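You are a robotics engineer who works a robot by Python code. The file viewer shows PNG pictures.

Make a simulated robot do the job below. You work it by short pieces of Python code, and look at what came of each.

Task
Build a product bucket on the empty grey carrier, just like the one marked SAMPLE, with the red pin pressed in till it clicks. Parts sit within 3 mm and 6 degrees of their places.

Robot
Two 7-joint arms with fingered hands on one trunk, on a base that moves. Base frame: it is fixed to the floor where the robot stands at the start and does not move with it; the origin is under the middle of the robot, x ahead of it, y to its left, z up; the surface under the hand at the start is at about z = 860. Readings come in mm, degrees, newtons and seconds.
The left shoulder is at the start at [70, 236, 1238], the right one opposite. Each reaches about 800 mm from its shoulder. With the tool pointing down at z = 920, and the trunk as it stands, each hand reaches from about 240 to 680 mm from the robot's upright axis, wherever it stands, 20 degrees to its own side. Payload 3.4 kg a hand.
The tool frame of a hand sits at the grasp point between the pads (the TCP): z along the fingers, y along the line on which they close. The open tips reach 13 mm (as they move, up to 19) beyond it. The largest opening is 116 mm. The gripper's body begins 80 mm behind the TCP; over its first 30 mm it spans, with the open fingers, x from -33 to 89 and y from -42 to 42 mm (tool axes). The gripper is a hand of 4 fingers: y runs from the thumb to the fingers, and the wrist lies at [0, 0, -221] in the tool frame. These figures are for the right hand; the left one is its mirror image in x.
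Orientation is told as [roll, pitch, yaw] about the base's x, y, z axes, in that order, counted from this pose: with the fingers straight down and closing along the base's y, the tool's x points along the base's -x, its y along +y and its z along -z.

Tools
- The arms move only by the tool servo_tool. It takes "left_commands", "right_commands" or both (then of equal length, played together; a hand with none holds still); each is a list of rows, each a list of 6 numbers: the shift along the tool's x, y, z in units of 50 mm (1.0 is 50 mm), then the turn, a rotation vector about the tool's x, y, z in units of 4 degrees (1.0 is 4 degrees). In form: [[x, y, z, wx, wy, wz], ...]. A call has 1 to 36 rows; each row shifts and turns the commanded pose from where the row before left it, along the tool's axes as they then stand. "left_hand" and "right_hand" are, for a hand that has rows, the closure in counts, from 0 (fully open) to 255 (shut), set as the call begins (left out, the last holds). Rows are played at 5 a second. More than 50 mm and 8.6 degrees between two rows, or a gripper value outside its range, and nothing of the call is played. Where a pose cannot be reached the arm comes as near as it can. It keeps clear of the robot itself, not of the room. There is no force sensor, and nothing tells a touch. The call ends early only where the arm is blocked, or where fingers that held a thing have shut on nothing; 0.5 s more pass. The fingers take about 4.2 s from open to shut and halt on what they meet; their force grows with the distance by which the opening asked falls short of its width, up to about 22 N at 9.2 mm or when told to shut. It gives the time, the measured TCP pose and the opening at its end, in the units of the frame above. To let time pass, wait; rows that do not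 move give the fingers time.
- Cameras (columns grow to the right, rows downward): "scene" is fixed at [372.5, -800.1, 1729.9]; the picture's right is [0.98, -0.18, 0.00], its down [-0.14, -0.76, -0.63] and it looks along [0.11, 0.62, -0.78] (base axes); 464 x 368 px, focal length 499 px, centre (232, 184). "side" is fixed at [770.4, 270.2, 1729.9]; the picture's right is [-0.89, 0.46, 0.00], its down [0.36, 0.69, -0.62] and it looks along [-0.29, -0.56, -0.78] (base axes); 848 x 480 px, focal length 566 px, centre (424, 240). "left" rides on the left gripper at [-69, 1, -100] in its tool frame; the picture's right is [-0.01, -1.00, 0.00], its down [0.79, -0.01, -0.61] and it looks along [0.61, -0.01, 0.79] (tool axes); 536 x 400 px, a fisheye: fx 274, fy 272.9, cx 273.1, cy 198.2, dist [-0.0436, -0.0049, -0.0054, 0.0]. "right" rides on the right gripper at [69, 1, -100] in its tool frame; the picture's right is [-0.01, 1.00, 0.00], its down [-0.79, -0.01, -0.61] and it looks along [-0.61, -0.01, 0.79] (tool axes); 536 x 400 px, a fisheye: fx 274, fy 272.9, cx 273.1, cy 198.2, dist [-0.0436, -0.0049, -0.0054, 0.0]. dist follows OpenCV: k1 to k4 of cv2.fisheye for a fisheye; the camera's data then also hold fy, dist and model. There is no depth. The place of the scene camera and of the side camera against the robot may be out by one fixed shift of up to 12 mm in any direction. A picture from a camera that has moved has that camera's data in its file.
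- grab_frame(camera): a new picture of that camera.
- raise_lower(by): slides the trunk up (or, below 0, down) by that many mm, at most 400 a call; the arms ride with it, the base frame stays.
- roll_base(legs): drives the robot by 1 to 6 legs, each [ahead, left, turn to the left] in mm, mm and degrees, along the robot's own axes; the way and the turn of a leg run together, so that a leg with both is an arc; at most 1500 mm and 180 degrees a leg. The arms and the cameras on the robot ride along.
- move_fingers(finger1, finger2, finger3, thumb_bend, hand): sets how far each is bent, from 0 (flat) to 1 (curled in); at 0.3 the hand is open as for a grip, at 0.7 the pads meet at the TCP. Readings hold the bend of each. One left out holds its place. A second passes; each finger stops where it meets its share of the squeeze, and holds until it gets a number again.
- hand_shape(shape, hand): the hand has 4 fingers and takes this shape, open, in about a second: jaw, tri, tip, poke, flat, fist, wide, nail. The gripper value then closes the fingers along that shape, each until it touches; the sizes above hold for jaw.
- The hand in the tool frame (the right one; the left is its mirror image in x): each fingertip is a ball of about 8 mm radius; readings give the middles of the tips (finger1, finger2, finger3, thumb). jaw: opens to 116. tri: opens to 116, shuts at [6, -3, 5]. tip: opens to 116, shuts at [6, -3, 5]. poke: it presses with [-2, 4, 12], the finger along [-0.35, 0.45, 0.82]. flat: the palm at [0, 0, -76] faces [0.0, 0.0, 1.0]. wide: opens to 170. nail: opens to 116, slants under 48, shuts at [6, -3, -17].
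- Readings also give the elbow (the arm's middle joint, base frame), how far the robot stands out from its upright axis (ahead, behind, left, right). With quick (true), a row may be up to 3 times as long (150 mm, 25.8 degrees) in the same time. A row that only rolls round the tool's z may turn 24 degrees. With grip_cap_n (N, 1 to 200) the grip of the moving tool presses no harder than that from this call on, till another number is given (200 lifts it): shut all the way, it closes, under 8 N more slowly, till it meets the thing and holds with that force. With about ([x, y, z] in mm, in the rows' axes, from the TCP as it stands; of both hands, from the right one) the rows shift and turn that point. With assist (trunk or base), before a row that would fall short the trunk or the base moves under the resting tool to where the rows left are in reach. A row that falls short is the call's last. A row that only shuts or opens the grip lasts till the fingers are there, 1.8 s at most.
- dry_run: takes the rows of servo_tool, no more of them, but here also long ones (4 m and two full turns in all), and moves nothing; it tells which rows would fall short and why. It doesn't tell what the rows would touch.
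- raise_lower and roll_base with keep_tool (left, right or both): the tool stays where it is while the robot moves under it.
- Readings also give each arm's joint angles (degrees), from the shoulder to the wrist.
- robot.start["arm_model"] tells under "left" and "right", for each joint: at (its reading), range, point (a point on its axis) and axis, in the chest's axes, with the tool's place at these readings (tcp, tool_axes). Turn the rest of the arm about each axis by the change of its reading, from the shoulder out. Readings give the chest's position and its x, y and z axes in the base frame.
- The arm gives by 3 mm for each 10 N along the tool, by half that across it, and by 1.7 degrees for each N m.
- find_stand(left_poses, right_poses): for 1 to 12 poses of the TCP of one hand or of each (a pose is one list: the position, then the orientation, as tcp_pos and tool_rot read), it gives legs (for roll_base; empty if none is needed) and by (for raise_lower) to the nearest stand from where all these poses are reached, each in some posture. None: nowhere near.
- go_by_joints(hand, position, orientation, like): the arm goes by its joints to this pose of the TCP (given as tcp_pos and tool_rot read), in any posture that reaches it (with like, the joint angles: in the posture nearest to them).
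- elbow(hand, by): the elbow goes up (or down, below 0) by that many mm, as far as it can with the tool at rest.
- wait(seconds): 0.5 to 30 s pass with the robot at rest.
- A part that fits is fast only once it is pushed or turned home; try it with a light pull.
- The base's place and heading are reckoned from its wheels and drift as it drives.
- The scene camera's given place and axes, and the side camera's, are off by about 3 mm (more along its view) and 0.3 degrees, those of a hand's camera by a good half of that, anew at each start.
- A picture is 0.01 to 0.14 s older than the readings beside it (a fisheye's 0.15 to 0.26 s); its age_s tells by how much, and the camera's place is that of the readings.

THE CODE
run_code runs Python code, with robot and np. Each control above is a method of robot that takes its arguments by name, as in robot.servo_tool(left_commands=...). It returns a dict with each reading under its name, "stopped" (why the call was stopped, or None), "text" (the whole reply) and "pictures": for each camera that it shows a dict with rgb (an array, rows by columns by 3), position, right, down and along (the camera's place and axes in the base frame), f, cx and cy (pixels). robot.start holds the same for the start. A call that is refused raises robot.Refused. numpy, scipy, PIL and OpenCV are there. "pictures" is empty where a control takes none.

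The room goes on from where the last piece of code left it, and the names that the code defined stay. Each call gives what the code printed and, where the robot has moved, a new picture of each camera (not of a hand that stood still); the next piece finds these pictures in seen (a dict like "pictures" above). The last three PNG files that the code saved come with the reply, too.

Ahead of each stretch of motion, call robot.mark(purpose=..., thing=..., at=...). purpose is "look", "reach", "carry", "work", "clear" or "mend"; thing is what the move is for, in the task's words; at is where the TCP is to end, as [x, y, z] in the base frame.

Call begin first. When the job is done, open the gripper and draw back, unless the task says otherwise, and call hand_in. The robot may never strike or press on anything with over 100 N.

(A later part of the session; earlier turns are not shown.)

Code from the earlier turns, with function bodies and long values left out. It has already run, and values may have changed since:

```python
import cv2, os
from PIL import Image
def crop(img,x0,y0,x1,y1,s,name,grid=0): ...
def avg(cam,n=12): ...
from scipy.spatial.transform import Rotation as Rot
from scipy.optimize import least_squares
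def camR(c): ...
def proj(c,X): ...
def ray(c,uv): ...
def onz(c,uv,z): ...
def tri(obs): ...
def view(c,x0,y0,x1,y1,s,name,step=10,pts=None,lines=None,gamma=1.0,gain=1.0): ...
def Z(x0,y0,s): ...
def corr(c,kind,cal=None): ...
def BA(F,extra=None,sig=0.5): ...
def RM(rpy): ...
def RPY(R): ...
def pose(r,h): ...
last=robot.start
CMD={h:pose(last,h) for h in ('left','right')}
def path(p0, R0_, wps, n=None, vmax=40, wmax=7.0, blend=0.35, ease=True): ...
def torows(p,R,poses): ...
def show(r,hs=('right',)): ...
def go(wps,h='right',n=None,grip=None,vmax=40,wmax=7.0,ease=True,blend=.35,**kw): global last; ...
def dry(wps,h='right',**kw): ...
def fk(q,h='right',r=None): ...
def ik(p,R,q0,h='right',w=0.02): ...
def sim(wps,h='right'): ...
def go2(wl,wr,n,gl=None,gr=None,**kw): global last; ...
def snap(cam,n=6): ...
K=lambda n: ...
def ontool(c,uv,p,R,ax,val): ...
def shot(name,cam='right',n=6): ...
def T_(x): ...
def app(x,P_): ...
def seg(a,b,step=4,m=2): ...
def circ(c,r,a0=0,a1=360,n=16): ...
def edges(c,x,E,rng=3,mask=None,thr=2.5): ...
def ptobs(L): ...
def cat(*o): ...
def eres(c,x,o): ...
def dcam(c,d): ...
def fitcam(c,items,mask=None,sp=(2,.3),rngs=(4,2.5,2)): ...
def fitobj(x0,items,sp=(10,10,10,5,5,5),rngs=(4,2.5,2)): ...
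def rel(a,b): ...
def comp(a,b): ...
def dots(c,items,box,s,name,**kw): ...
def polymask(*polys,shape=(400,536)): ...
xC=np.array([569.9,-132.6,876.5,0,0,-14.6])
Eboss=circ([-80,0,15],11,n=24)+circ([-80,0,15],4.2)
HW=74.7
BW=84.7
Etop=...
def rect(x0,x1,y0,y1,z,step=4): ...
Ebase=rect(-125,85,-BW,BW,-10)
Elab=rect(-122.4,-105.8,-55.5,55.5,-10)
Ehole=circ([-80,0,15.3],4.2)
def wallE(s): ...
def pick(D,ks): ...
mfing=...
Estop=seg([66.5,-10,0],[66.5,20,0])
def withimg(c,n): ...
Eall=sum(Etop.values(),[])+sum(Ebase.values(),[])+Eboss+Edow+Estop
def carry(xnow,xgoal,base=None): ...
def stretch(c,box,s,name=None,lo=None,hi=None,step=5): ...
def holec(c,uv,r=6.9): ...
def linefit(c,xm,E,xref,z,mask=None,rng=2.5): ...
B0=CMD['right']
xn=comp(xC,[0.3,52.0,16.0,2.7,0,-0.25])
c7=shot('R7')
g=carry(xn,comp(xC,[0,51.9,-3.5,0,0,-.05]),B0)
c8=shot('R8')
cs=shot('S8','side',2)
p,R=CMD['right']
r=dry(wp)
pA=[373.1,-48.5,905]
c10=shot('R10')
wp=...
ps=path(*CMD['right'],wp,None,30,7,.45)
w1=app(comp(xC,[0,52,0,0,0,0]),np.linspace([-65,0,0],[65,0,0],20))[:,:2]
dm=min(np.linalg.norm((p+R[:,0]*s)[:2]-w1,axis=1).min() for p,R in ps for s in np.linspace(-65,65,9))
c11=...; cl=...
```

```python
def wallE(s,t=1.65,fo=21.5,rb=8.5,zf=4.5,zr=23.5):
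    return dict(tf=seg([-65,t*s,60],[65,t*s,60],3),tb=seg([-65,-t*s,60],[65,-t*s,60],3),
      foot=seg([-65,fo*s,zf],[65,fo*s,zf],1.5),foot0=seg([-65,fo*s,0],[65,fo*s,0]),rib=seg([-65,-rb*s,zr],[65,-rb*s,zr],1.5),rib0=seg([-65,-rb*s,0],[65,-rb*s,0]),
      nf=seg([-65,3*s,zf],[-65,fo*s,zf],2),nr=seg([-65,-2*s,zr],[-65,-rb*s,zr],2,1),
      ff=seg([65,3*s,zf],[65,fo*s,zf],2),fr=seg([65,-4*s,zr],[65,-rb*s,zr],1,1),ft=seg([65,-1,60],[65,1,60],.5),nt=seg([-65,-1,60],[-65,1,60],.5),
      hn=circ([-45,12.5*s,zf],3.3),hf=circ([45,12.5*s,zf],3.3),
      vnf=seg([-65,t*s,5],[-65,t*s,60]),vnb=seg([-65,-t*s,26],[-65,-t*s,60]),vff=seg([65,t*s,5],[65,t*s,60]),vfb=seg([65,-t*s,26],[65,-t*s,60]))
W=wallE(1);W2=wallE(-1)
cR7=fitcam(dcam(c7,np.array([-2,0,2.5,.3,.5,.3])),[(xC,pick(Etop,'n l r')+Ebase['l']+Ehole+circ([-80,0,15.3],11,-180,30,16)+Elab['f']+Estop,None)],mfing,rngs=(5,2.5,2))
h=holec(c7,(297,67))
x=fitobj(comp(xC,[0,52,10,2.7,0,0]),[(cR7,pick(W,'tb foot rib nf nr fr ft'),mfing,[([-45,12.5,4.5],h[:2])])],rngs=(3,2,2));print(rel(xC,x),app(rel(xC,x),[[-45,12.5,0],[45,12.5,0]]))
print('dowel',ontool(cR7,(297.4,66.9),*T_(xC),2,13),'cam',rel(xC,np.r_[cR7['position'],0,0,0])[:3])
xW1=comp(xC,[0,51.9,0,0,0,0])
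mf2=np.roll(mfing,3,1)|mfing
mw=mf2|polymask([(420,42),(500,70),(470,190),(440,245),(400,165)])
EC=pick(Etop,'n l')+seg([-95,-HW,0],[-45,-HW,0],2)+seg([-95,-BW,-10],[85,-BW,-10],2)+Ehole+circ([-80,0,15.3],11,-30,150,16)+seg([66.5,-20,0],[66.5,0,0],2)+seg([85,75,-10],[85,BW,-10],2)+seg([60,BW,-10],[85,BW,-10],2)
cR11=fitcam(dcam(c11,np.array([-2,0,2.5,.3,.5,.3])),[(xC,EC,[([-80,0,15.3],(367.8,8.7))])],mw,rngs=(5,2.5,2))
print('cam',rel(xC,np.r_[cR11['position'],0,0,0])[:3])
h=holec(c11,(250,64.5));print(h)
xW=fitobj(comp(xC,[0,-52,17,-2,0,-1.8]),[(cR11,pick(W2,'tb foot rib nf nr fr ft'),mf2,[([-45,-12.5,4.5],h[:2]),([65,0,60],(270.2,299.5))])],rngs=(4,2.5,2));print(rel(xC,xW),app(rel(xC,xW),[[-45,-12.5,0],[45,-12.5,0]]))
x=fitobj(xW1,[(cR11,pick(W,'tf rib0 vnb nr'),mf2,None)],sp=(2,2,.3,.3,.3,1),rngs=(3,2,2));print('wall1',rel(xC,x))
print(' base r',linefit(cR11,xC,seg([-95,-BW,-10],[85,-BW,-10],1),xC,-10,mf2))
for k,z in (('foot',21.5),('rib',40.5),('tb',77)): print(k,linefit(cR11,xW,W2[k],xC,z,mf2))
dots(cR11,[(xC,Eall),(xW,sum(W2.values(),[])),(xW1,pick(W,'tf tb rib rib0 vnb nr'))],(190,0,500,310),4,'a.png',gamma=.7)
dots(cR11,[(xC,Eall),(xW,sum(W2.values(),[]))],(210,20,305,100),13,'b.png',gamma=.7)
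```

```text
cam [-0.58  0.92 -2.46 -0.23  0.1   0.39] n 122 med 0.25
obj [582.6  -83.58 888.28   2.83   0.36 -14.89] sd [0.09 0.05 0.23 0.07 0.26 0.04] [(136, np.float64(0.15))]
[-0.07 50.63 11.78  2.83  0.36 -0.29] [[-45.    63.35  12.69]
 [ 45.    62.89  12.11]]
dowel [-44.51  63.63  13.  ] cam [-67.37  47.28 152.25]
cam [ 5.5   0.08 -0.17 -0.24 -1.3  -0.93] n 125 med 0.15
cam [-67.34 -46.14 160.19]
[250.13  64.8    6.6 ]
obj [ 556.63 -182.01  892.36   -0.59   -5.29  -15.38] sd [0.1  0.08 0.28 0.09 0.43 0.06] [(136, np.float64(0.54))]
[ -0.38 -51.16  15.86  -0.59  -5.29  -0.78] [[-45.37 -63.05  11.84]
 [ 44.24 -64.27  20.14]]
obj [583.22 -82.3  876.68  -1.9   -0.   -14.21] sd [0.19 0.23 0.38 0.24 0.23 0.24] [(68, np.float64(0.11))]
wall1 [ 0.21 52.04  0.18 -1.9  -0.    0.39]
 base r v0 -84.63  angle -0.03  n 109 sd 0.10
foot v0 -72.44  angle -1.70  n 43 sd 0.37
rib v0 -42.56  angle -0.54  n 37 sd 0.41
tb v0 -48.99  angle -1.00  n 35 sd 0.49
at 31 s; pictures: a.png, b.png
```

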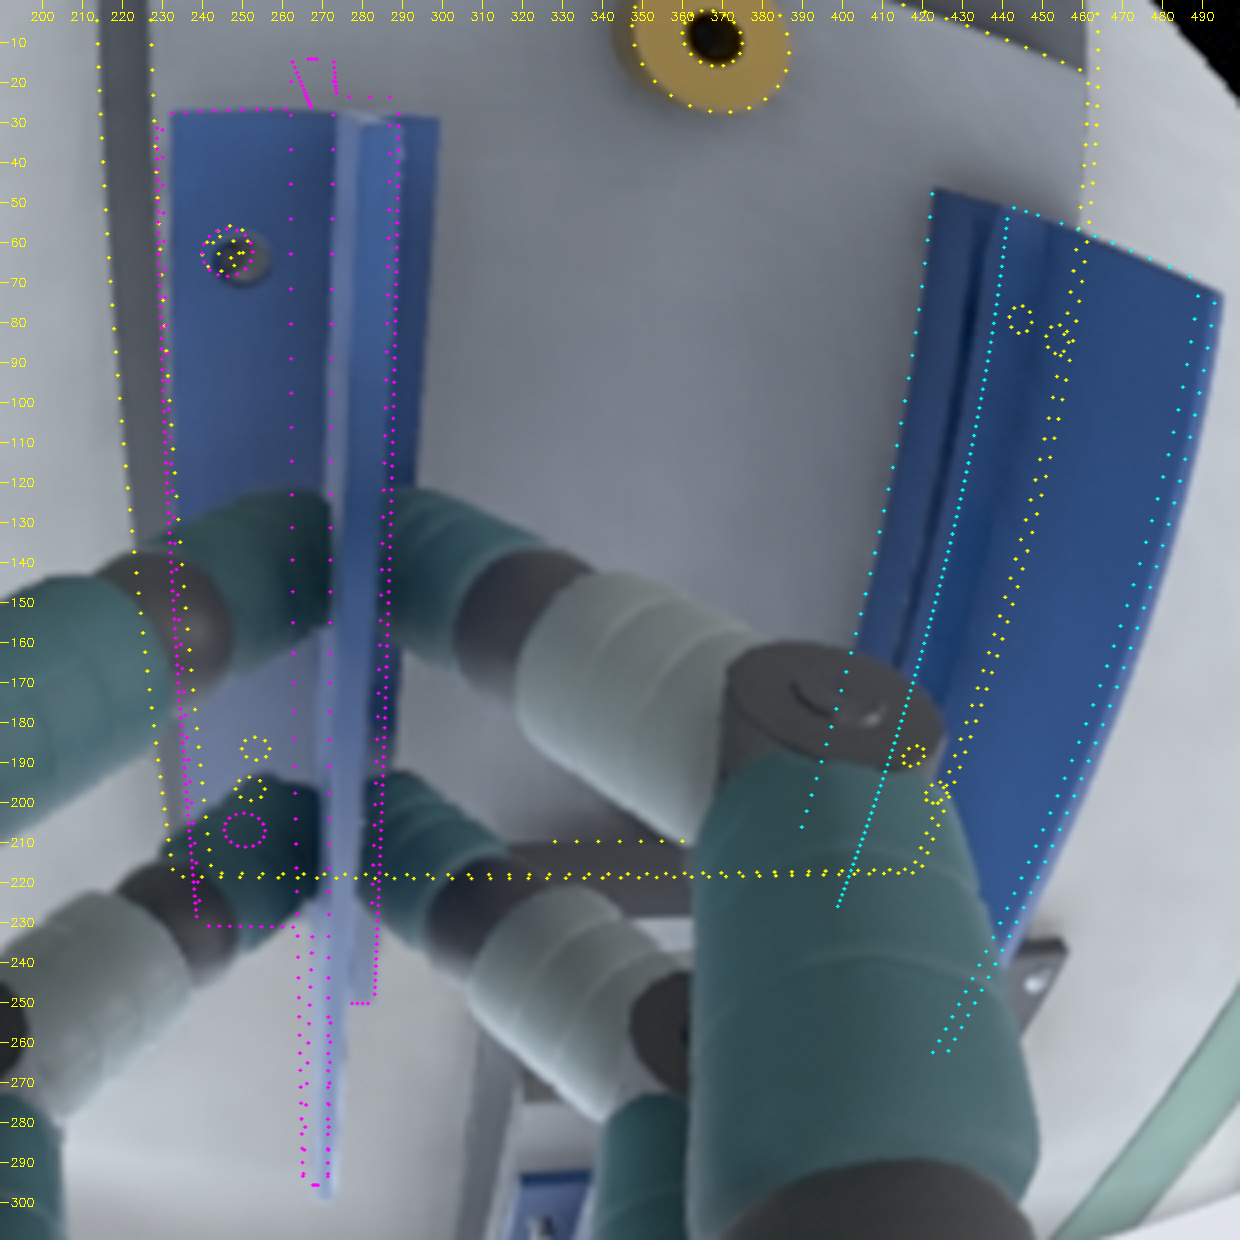

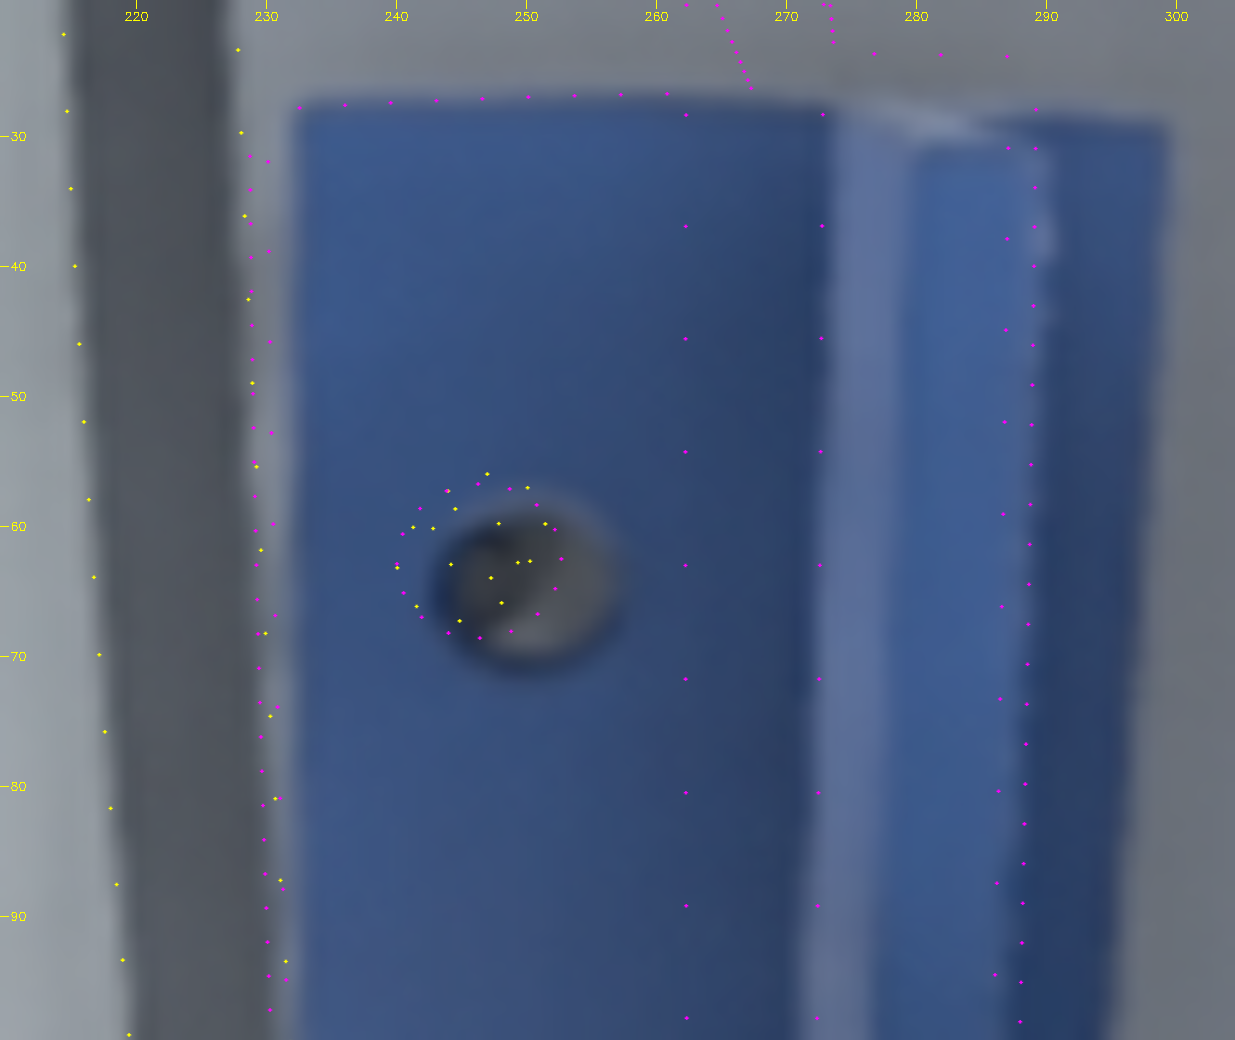

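```python
def pnp(x0,items,sp=(20,20,20,10,10,10)):
    x0=np.array(x0,float)
    s=least_squares(lambda x:np.r_[np.concatenate([eres(c,x,ptobs(p)) for c,p in items]),(x-x0)/np.array(sp)],x0); print('pnp res',(s.fun[:-6]/2).round(1)); return s.x
pts=[([-45,-12.5,4.5],h[:2]),([65,0,60],(270.2,299.5)),([-65,-21.5,4.5],(232,27.6)),([-65,8.5,23.5],(299.5,28.8)),([-65,0,60],(285,30.3)),([65,8.5,23.5],(282.8,250))]
x=pnp(comp(xC,[0,-51,17,-2,0,-1.8]),[(cR11,pts)]);print(rel(xC,x))
xW=fitobj(x,[(cR11,pick(W2,'tb foot rib nf nr fr ft'),mf2,pts)],rngs=(2,1.5));print(rel(xC,xW),app(rel(xC,xW),[[-45,-12.5,0],[45,-12.5,0]]))
for k,z in (('foot',23),('rib',41),('tb',78),('tf',78)): print(k,linefit(cR11,xW,W2[k],xC,z,mf2,1.5))
print('dowel?',[ontool(cR11,uv,*T_(xC),2,13.5) for uv in [(248,64),(249,63.5),(247,63)]])
Edow=sum([circ([a,b,z],2.5,n=12) for a in(-45,45) for b in(-63.6,63.6) for z in (13,)],[])
Eall=sum(Etop.values(),[])+sum(Ebase.values(),[])+Eboss+Edow+Estop
dots(cR11,[(xC,Eall),(xW,sum(W2.values(),[]))],(190,0,500,310),4,'a.png',gamma=.7)
dots(cR11,[(xC,Eall),(xW,sum(W2.values(),[]))],(210,20,305,100),13,'b.png',gamma=.7)
```

```text
pnp res [-0.1 -0.   0.3 -0.7 -0.2 -0.4  0.3  0.4 -0.2 -0.1 -0.1  0.8]
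[ -0.37 -50.01  19.99  -2.49  -0.03  -2.61]
obj [ 556.95 -180.99  896.45   -2.36   -0.09  -17.34] sd [0.07 0.06 0.19 0.07 0.11 0.04] [(146, np.float64(0.26))]
[ -0.33 -50.09  19.95  -2.36  -0.09  -2.74] [[-45.88 -60.41  20.39]
 [ 44.02 -64.72  20.54]]
foot v0 -71.81  angle -2.86  n 42 sd 0.28
rib v0 -40.40  angle -2.56  n 43 sd 0.10
tb v0 -46.07  angle -3.01  n 31 sd 0.26
tf v0 -48.99  angle -2.68  n 21 sd 0.25
dowel? [array([-44.55, -62.48,  13.5 ]), array([-44.82, -61.93,  13.5 ]), array([-45.15, -62.99,  13.5 ])]
at 31 s; pictures: a.png, b.png
```

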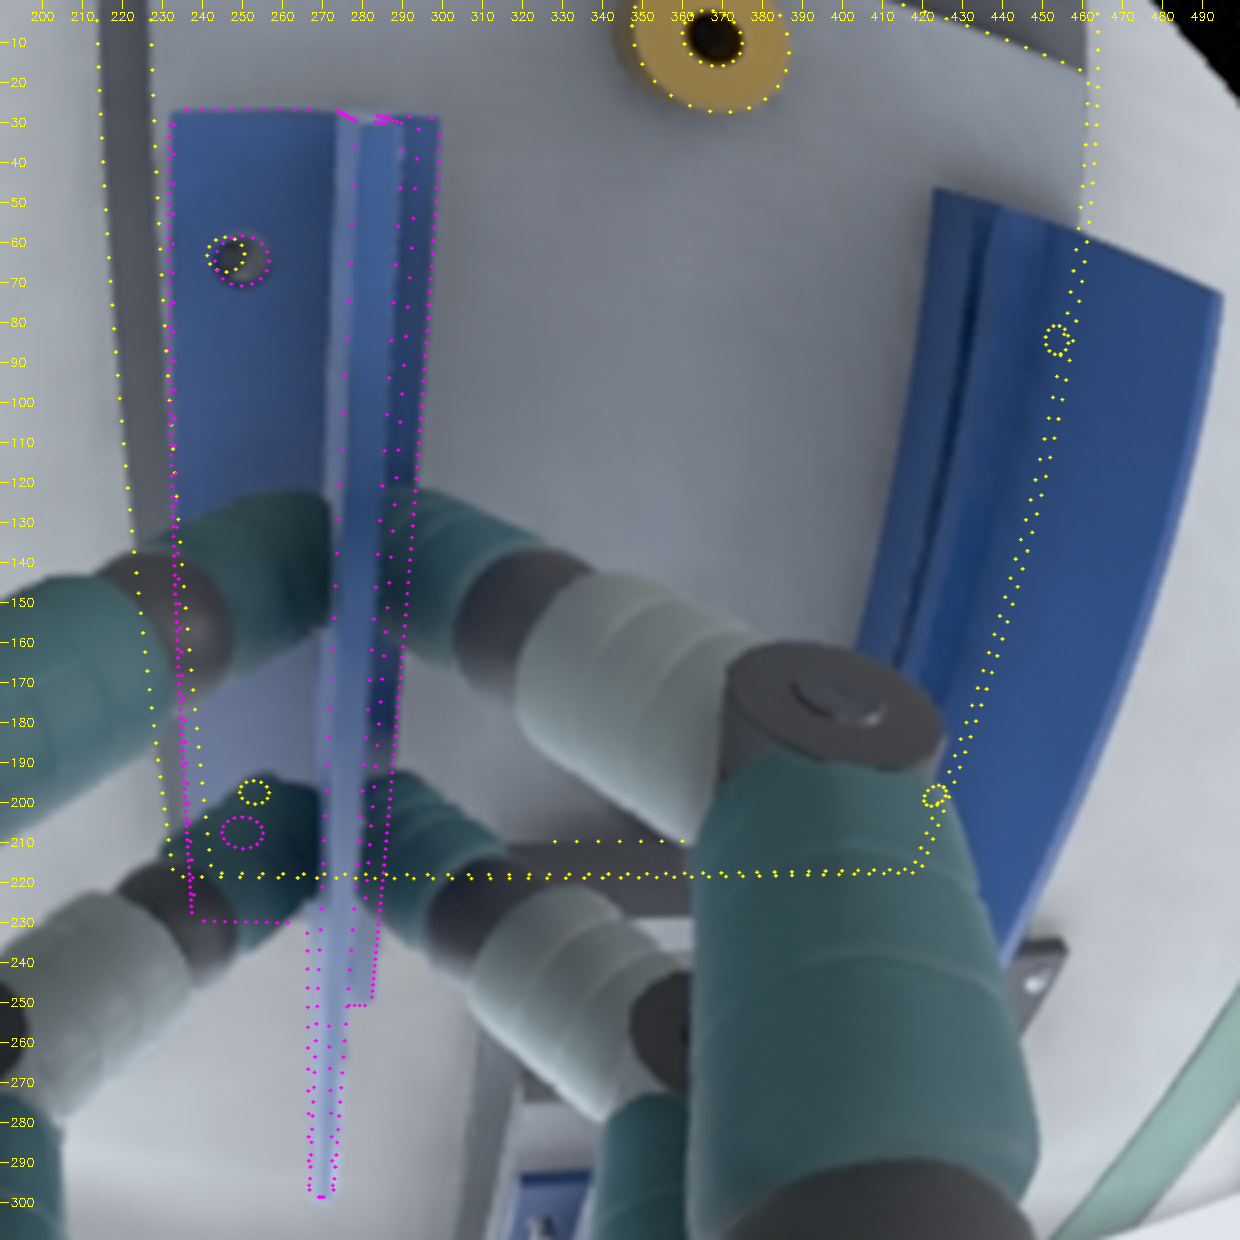

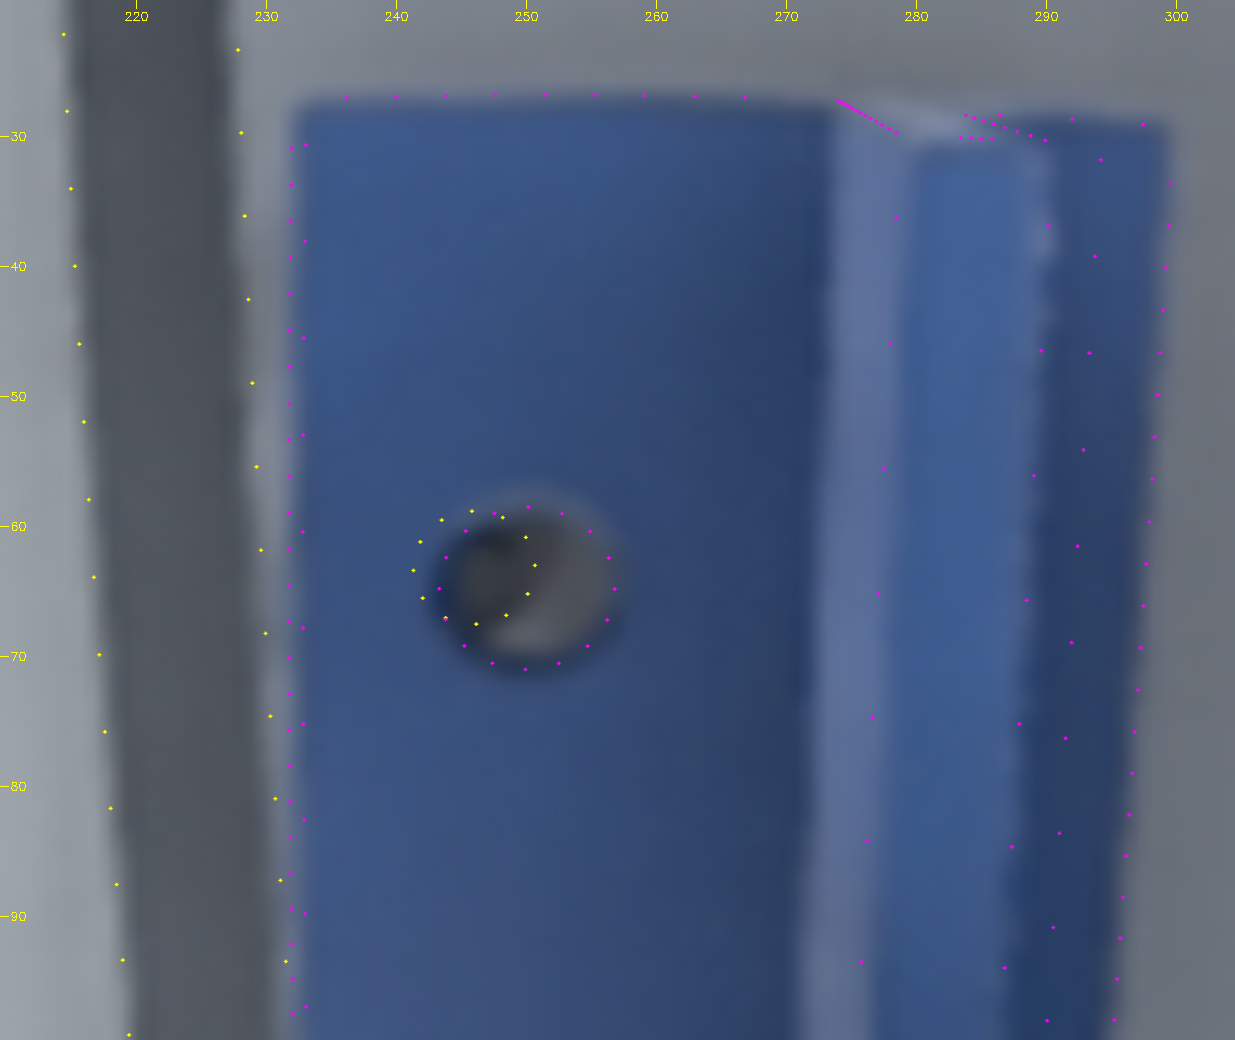

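```python
xn=comp(xC,[-0.33,-50.09,19.95,-2.36,0,-2.74])
go([carry(xn,comp(xC,[0,-50.9,18.0,0,0,0]))],n=3)
c12=shot('R12')
def follow(cfit,cnew):
    # camera guess: the last fitted camera, moved as commanded
    (p0,Ra),(p1,Rb)=cfit['cmd'],cnew['cmd']; D=Rb@Ra.T; d=dict(cnew); d['position']=p1+D@(cfit['position']-p0)
    d['right'],d['down'],d['along']=camR(cfit)@D.T; return d
def held(x,c0,c1):
    t,R=T_(x); D=camR(c1).T@camR(c0); return np.r_[c1['position']+D@(t-c0['position']),Rot.from_matrix(D@R).as_euler('xyz',degrees=True)]
def hull(c,x,pts,grow=3):
    m=np.zeros(c['rgb'].shape[:2],np.uint8); cv2.fillPoly(m,[cv2.convexHull(proj(c,app(x,pts)).round().astype(np.int32))],1); return cv2.dilate(m,np.ones((2*grow+1,)*2))>0
Wp=np.array([e[0] for e in sum(W.values(),[])]);W2p=Wp*[1,-1,1]
g=follow(cR11,c12)
cR12=fitcam(g,[(xC,EC,None)],mf2|hull(g,xW1,Wp),rngs=(3,2,2))
h=holec(c12,(250,64.5));print(h)
xW12=fitobj(held(xW,cR11,cR12),[(cR12,pick(W2,'tb foot rib nf nr fr ft'),mf2,[([-45,-12.5,4.5],h[:2])])],sp=(3,3,.3,2,.3,2),rngs=(2,1.5));print(rel(xC,xW12),app(rel(xC,xW12),[[-45,-12.5,0],[45,-12.5,0]]))
dots(cR12,[(xC,Eall),(xW12,sum(W2.values(),[]))],(210,20,305,100),13,'b.png',gamma=.7)
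Image.fromarray(np.hstack([stretch(c11,(236,52,264,80),16),stretch(c12,(236,52,264,80),16)])).save('a.png')
```

```text
t 32.3 stopped None chest [3.7, 0.9, 1237.8] base [-0.2, -1.6, -0.1]
right [556.2, -186.7, 937.2] [2.3, 0.2, -11.8] w 0.0 | cmd [ 555.56 -185.43  937.43] [  2.36  -0.11 -11.96] | q [64.1, 32.2, -63.9, 76.3, 67.6, -93.6, -40.1] elbow [296.4, -359.8, 1145.5]
   tips [[18.4, 8.5, 4.3], [-18.9, 7.6, 4.3], [-18.6, -5.7, 3.9], [18.5, -3.8, 4.5]] [0.7, 0.71, 0.71, 0.7]
cam [-1.29 -0.6   1.08  0.02  0.11  0.28] n 118 med 0.13
[249.7   64.87   6.61]
obj [ 556.93 -182.78  893.45    0.2     0.1   -14.73] sd [0.08 0.05 0.17 0.07 0.19 0.05] [(139, np.float64(0.19))]
[  0.09 -51.83  16.95   0.2    0.1   -0.13] [[-44.93 -64.23  16.99]
 [ 45.07 -64.43  16.83]]
at 32 s; pictures: scene, right, side, b.png, a.png
```

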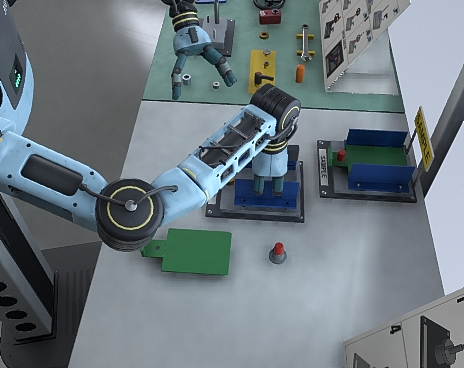

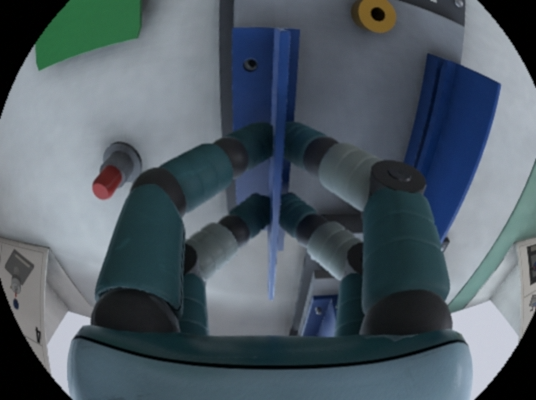

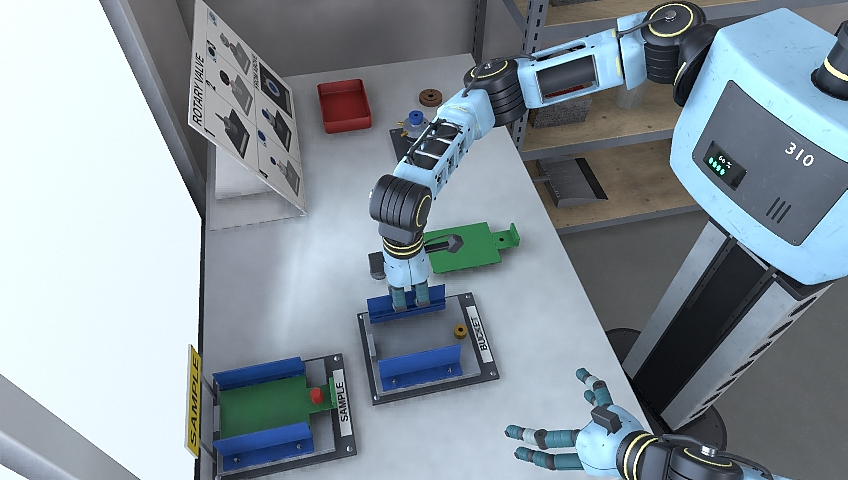

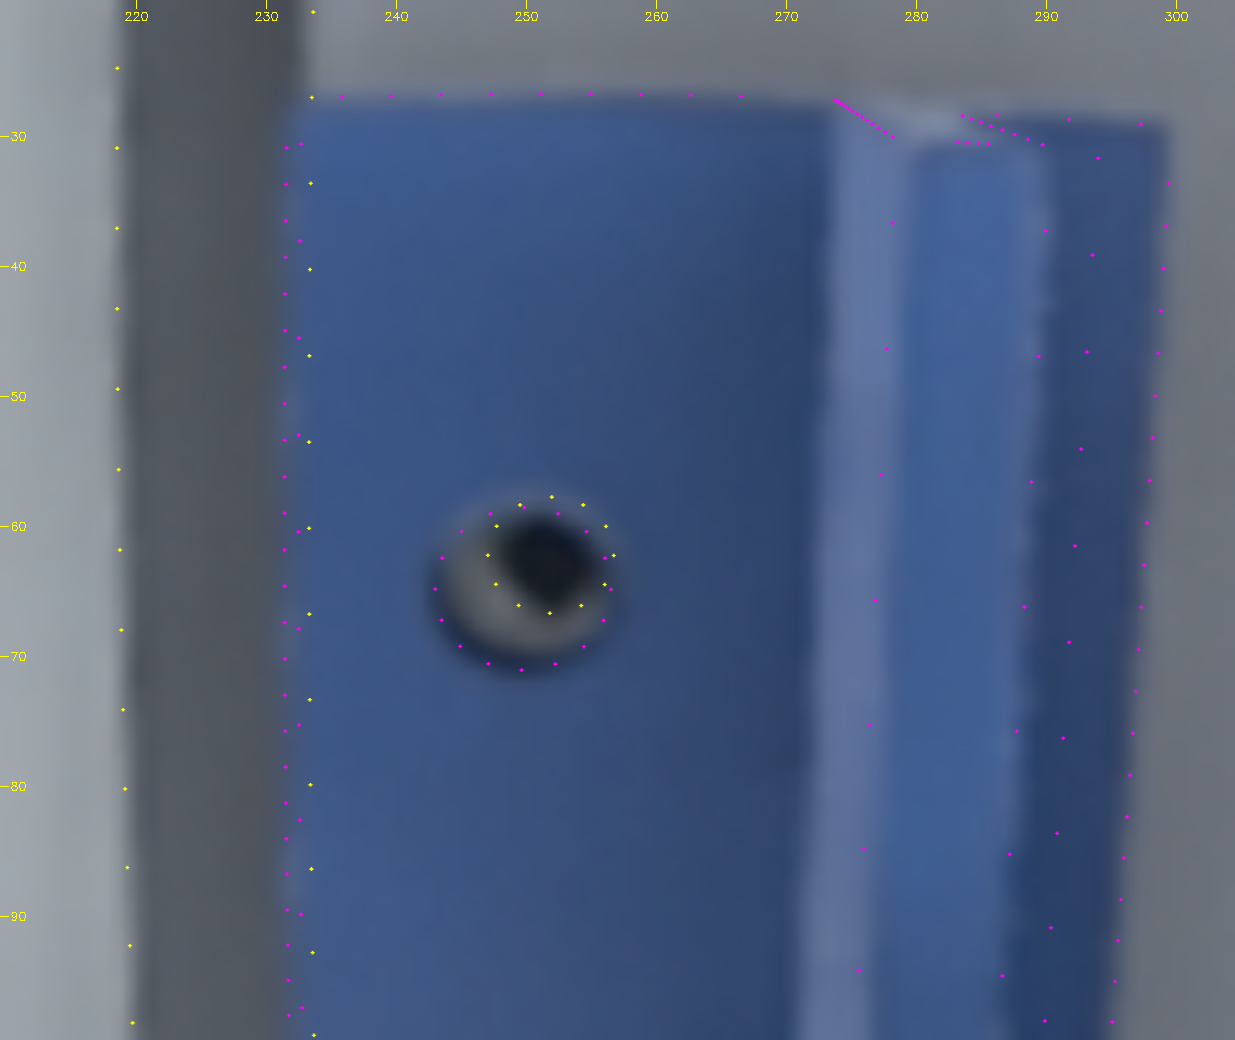

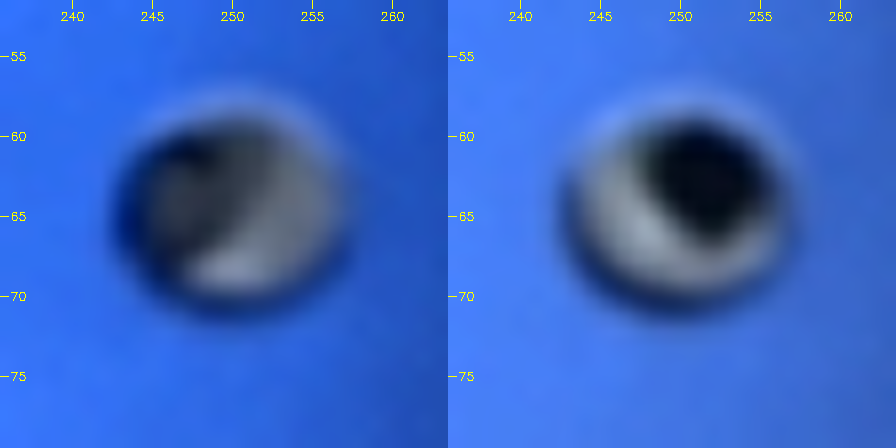

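```python
B0=CMD['right']; xn=comp(xC,[0.09,-51.83,16,0,0,-0.13])
go([carry(xn,comp(xC,[0,-51.1,15.6,0,0,0])),carry(xn,comp(xC,[0,-51.1,9.5,0,0,0]))],n=5)
if last['right_tcp_pos'][2]-CMD['right'][0][2]<1.3 and abs(last['right_tool_rot'][1])<.5:
    g=carry(xn,comp(xC,[0,-51.1,-2.5,0,0,0]),B0)
    robot.mark(purpose='work',thing='second blue side wall',at=g[0].round(1).tolist())
    go([g],n=3)
c13=shot('R13'); cc=shot('C13','scene',2); cs=shot('S13','side',2)
view(c13,210,10,320,130,8,'a.png',gamma=.7)
view(cc,200,140,312,228,10,'b.png',gamma=.7)
view(cs,410,210,530,285,10,'c.png',gamma=.7)
```

```text
t 33.5 stopped None chest [3.6, 0.8, 1237.8] base [-0.2, -1.6, -0.1]
right [556.6, -184.4, 930.4] [2.3, 0.2, -11.8] w 0.0 | cmd [ 555.66 -184.71  930.93] [  2.36  -0.11 -11.83] | q [63.6, 31.9, -64.2, 75.7, 67.2, -92.8, -40.3] elbow [298.2, -360.9, 1136.8]
   tips [[18.4, 8.5, 4.3], [-18.9, 7.6, 4.3], [-18.6, -5.7, 3.9], [18.5, -3.8, 4.5]] [0.7, 0.71, 0.71, 0.7]
t 34.4 stopped None chest [3.2, 0.5, 1238.2] base [-0.2, -1.6, -0.1]
right [556.7, -184.0, 922.8] [2.3, -0.1, -11.9] w 0.0 | cmd [ 555.66 -184.71  918.93] [  2.36  -0.11 -11.83] | q [62.9, 31.5, -64.4, 74.9, 66.6, -91.7, -40.7] elbow [293.9, -357.2, 1137.6]
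   tips [[18.4, 8.5, 4.3], [-18.9, 7.6, 4.3], [-18.6, -5.7, 3.9], [18.5, -3.8, 4.5]] [0.7, 0.71, 0.71, 0.71]
at 34 s; pictures: scene, right, side, a.png, b.png, c.png
```

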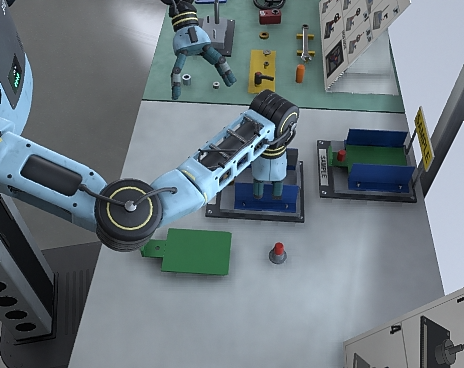

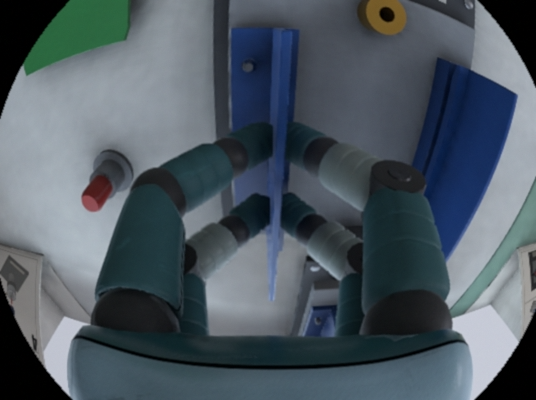

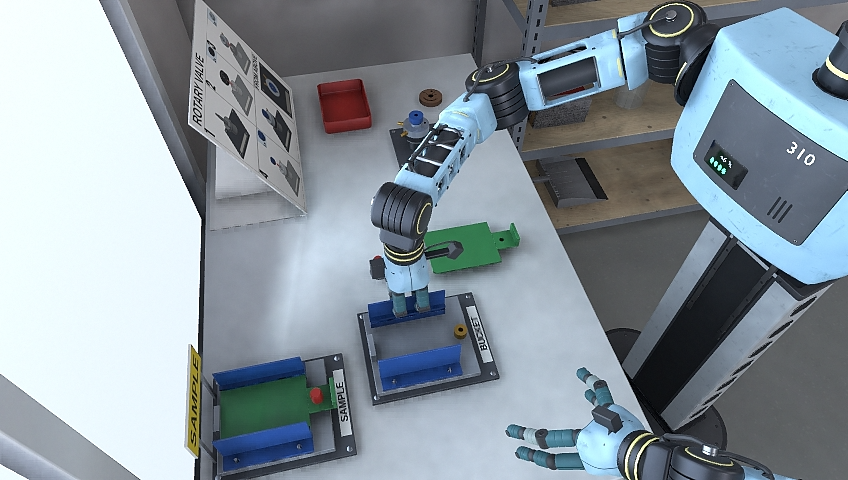

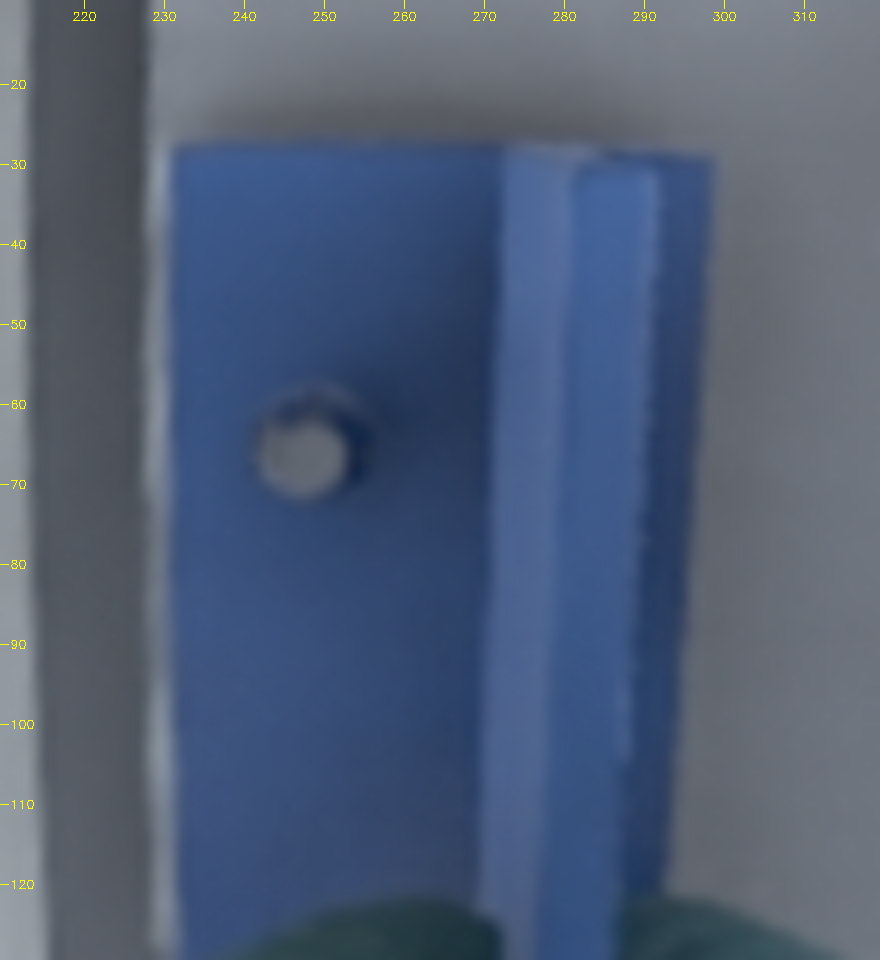

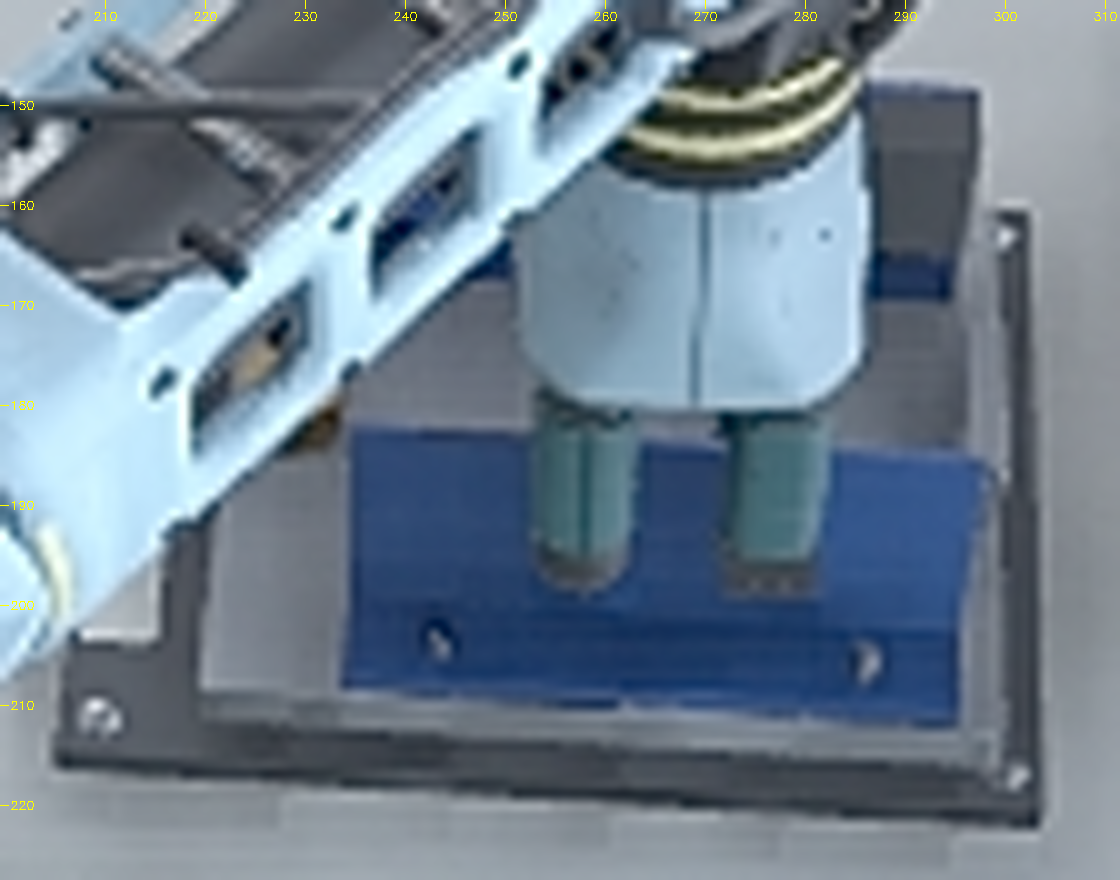

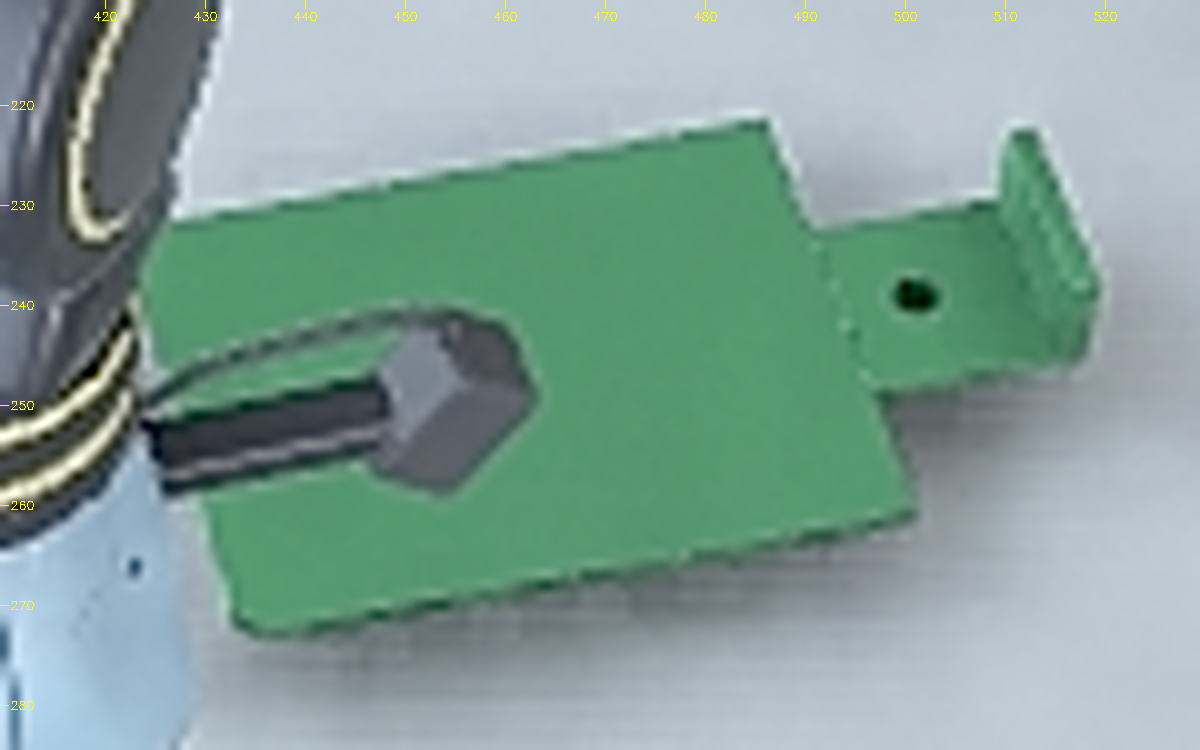

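```python
xG=np.array([398.6,-274.1,877.3,0,0,-14.5])   # origin: middle of the plate's top
def slideE(hw=49.5,L=65,tw=20,te=-110,ch=5):
    return dict(l=seg([-L,hw,0],[L-ch,hw,0],3),r=seg([-L,-hw,0],[L-ch,-hw,0],3),f=seg([L,-hw+ch,0],[L,hw-ch,0],3),
      l0=seg([-L,hw,-3],[L-ch,hw,-3],3),r0=seg([-L,-hw,-3],[L-ch,-hw,-3],3),f0=seg([L,-hw+ch,-3],[L,hw-ch,-3],3),
      nl=seg([-L,tw,0],[-L,hw,0],2),nr=seg([-L,-tw,0],[-L,-hw,0],2),nl0=seg([-L,tw,-3],[-L,hw,-3],2),nr0=seg([-L,-tw,-3],[-L,-hw,-3],2),
      tl=seg([te,tw,0],[-L,tw,0],2),tr=seg([te,-tw,0],[-L,-tw,0],2),tl0=seg([te,tw,-3],[-L,tw,-3],2),tr0=seg([te,-tw,-3],[-L,-tw,-3],2),h=circ([-80,0,0],4.3))
GE=slideE()
def box(x0,x1,y0,y1,z0,z1,st=2): return sum(rect(x0,x1,y0,y1,z0,st).values(),[])+sum(rect(x0,x1,y0,y1,z1,st).values(),[])+sum([seg([a,b,z0],[a,b,z1],st) for a in(x0,x1) for b in(y0,y1)],[])
xG=fitobj(xG,[(K('S1'),pick(GE,'l0 r f0 nl nr tl0 tr'),None,None),(K('C13'),pick(GE,'l r0 f nl nr tl tr0'),None,None),(K('R'),pick(GE,'l r0 f nl nr tl tr0'),None,None)],sp=(5,5,3,.1,.1,3),rngs=(2,1.5))
HB=box(-110,-104,-20,20,0,26)
dots(K('S1'),[(xG,sum(GE.values(),[])),(xG,HB)],(480,212,530,265),18,'a.png',gamma=.7,step=5)
dots(K('C13'),[(xG,sum(GE.values(),[])),(xG,HB)],(130,222,180,275),18,'b.png',gamma=.7,step=5)
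dots(K('R'),[(xG,sum(GE.values(),[])),(xG,HB)],(360,35,425,95),16,'c.png',gamma=.7,step=5)
```

```text
obj [ 398.21 -274.74  878.02    0.52    0.05  -14.72] sd [0.08 0.09 0.13 0.17 0.09 0.07] [(180, np.float64(0.26)), (177, np.float64(0.23)), (180, np.float64(0.14))]
at 34 s; pictures: a.png, b.png, c.png
```

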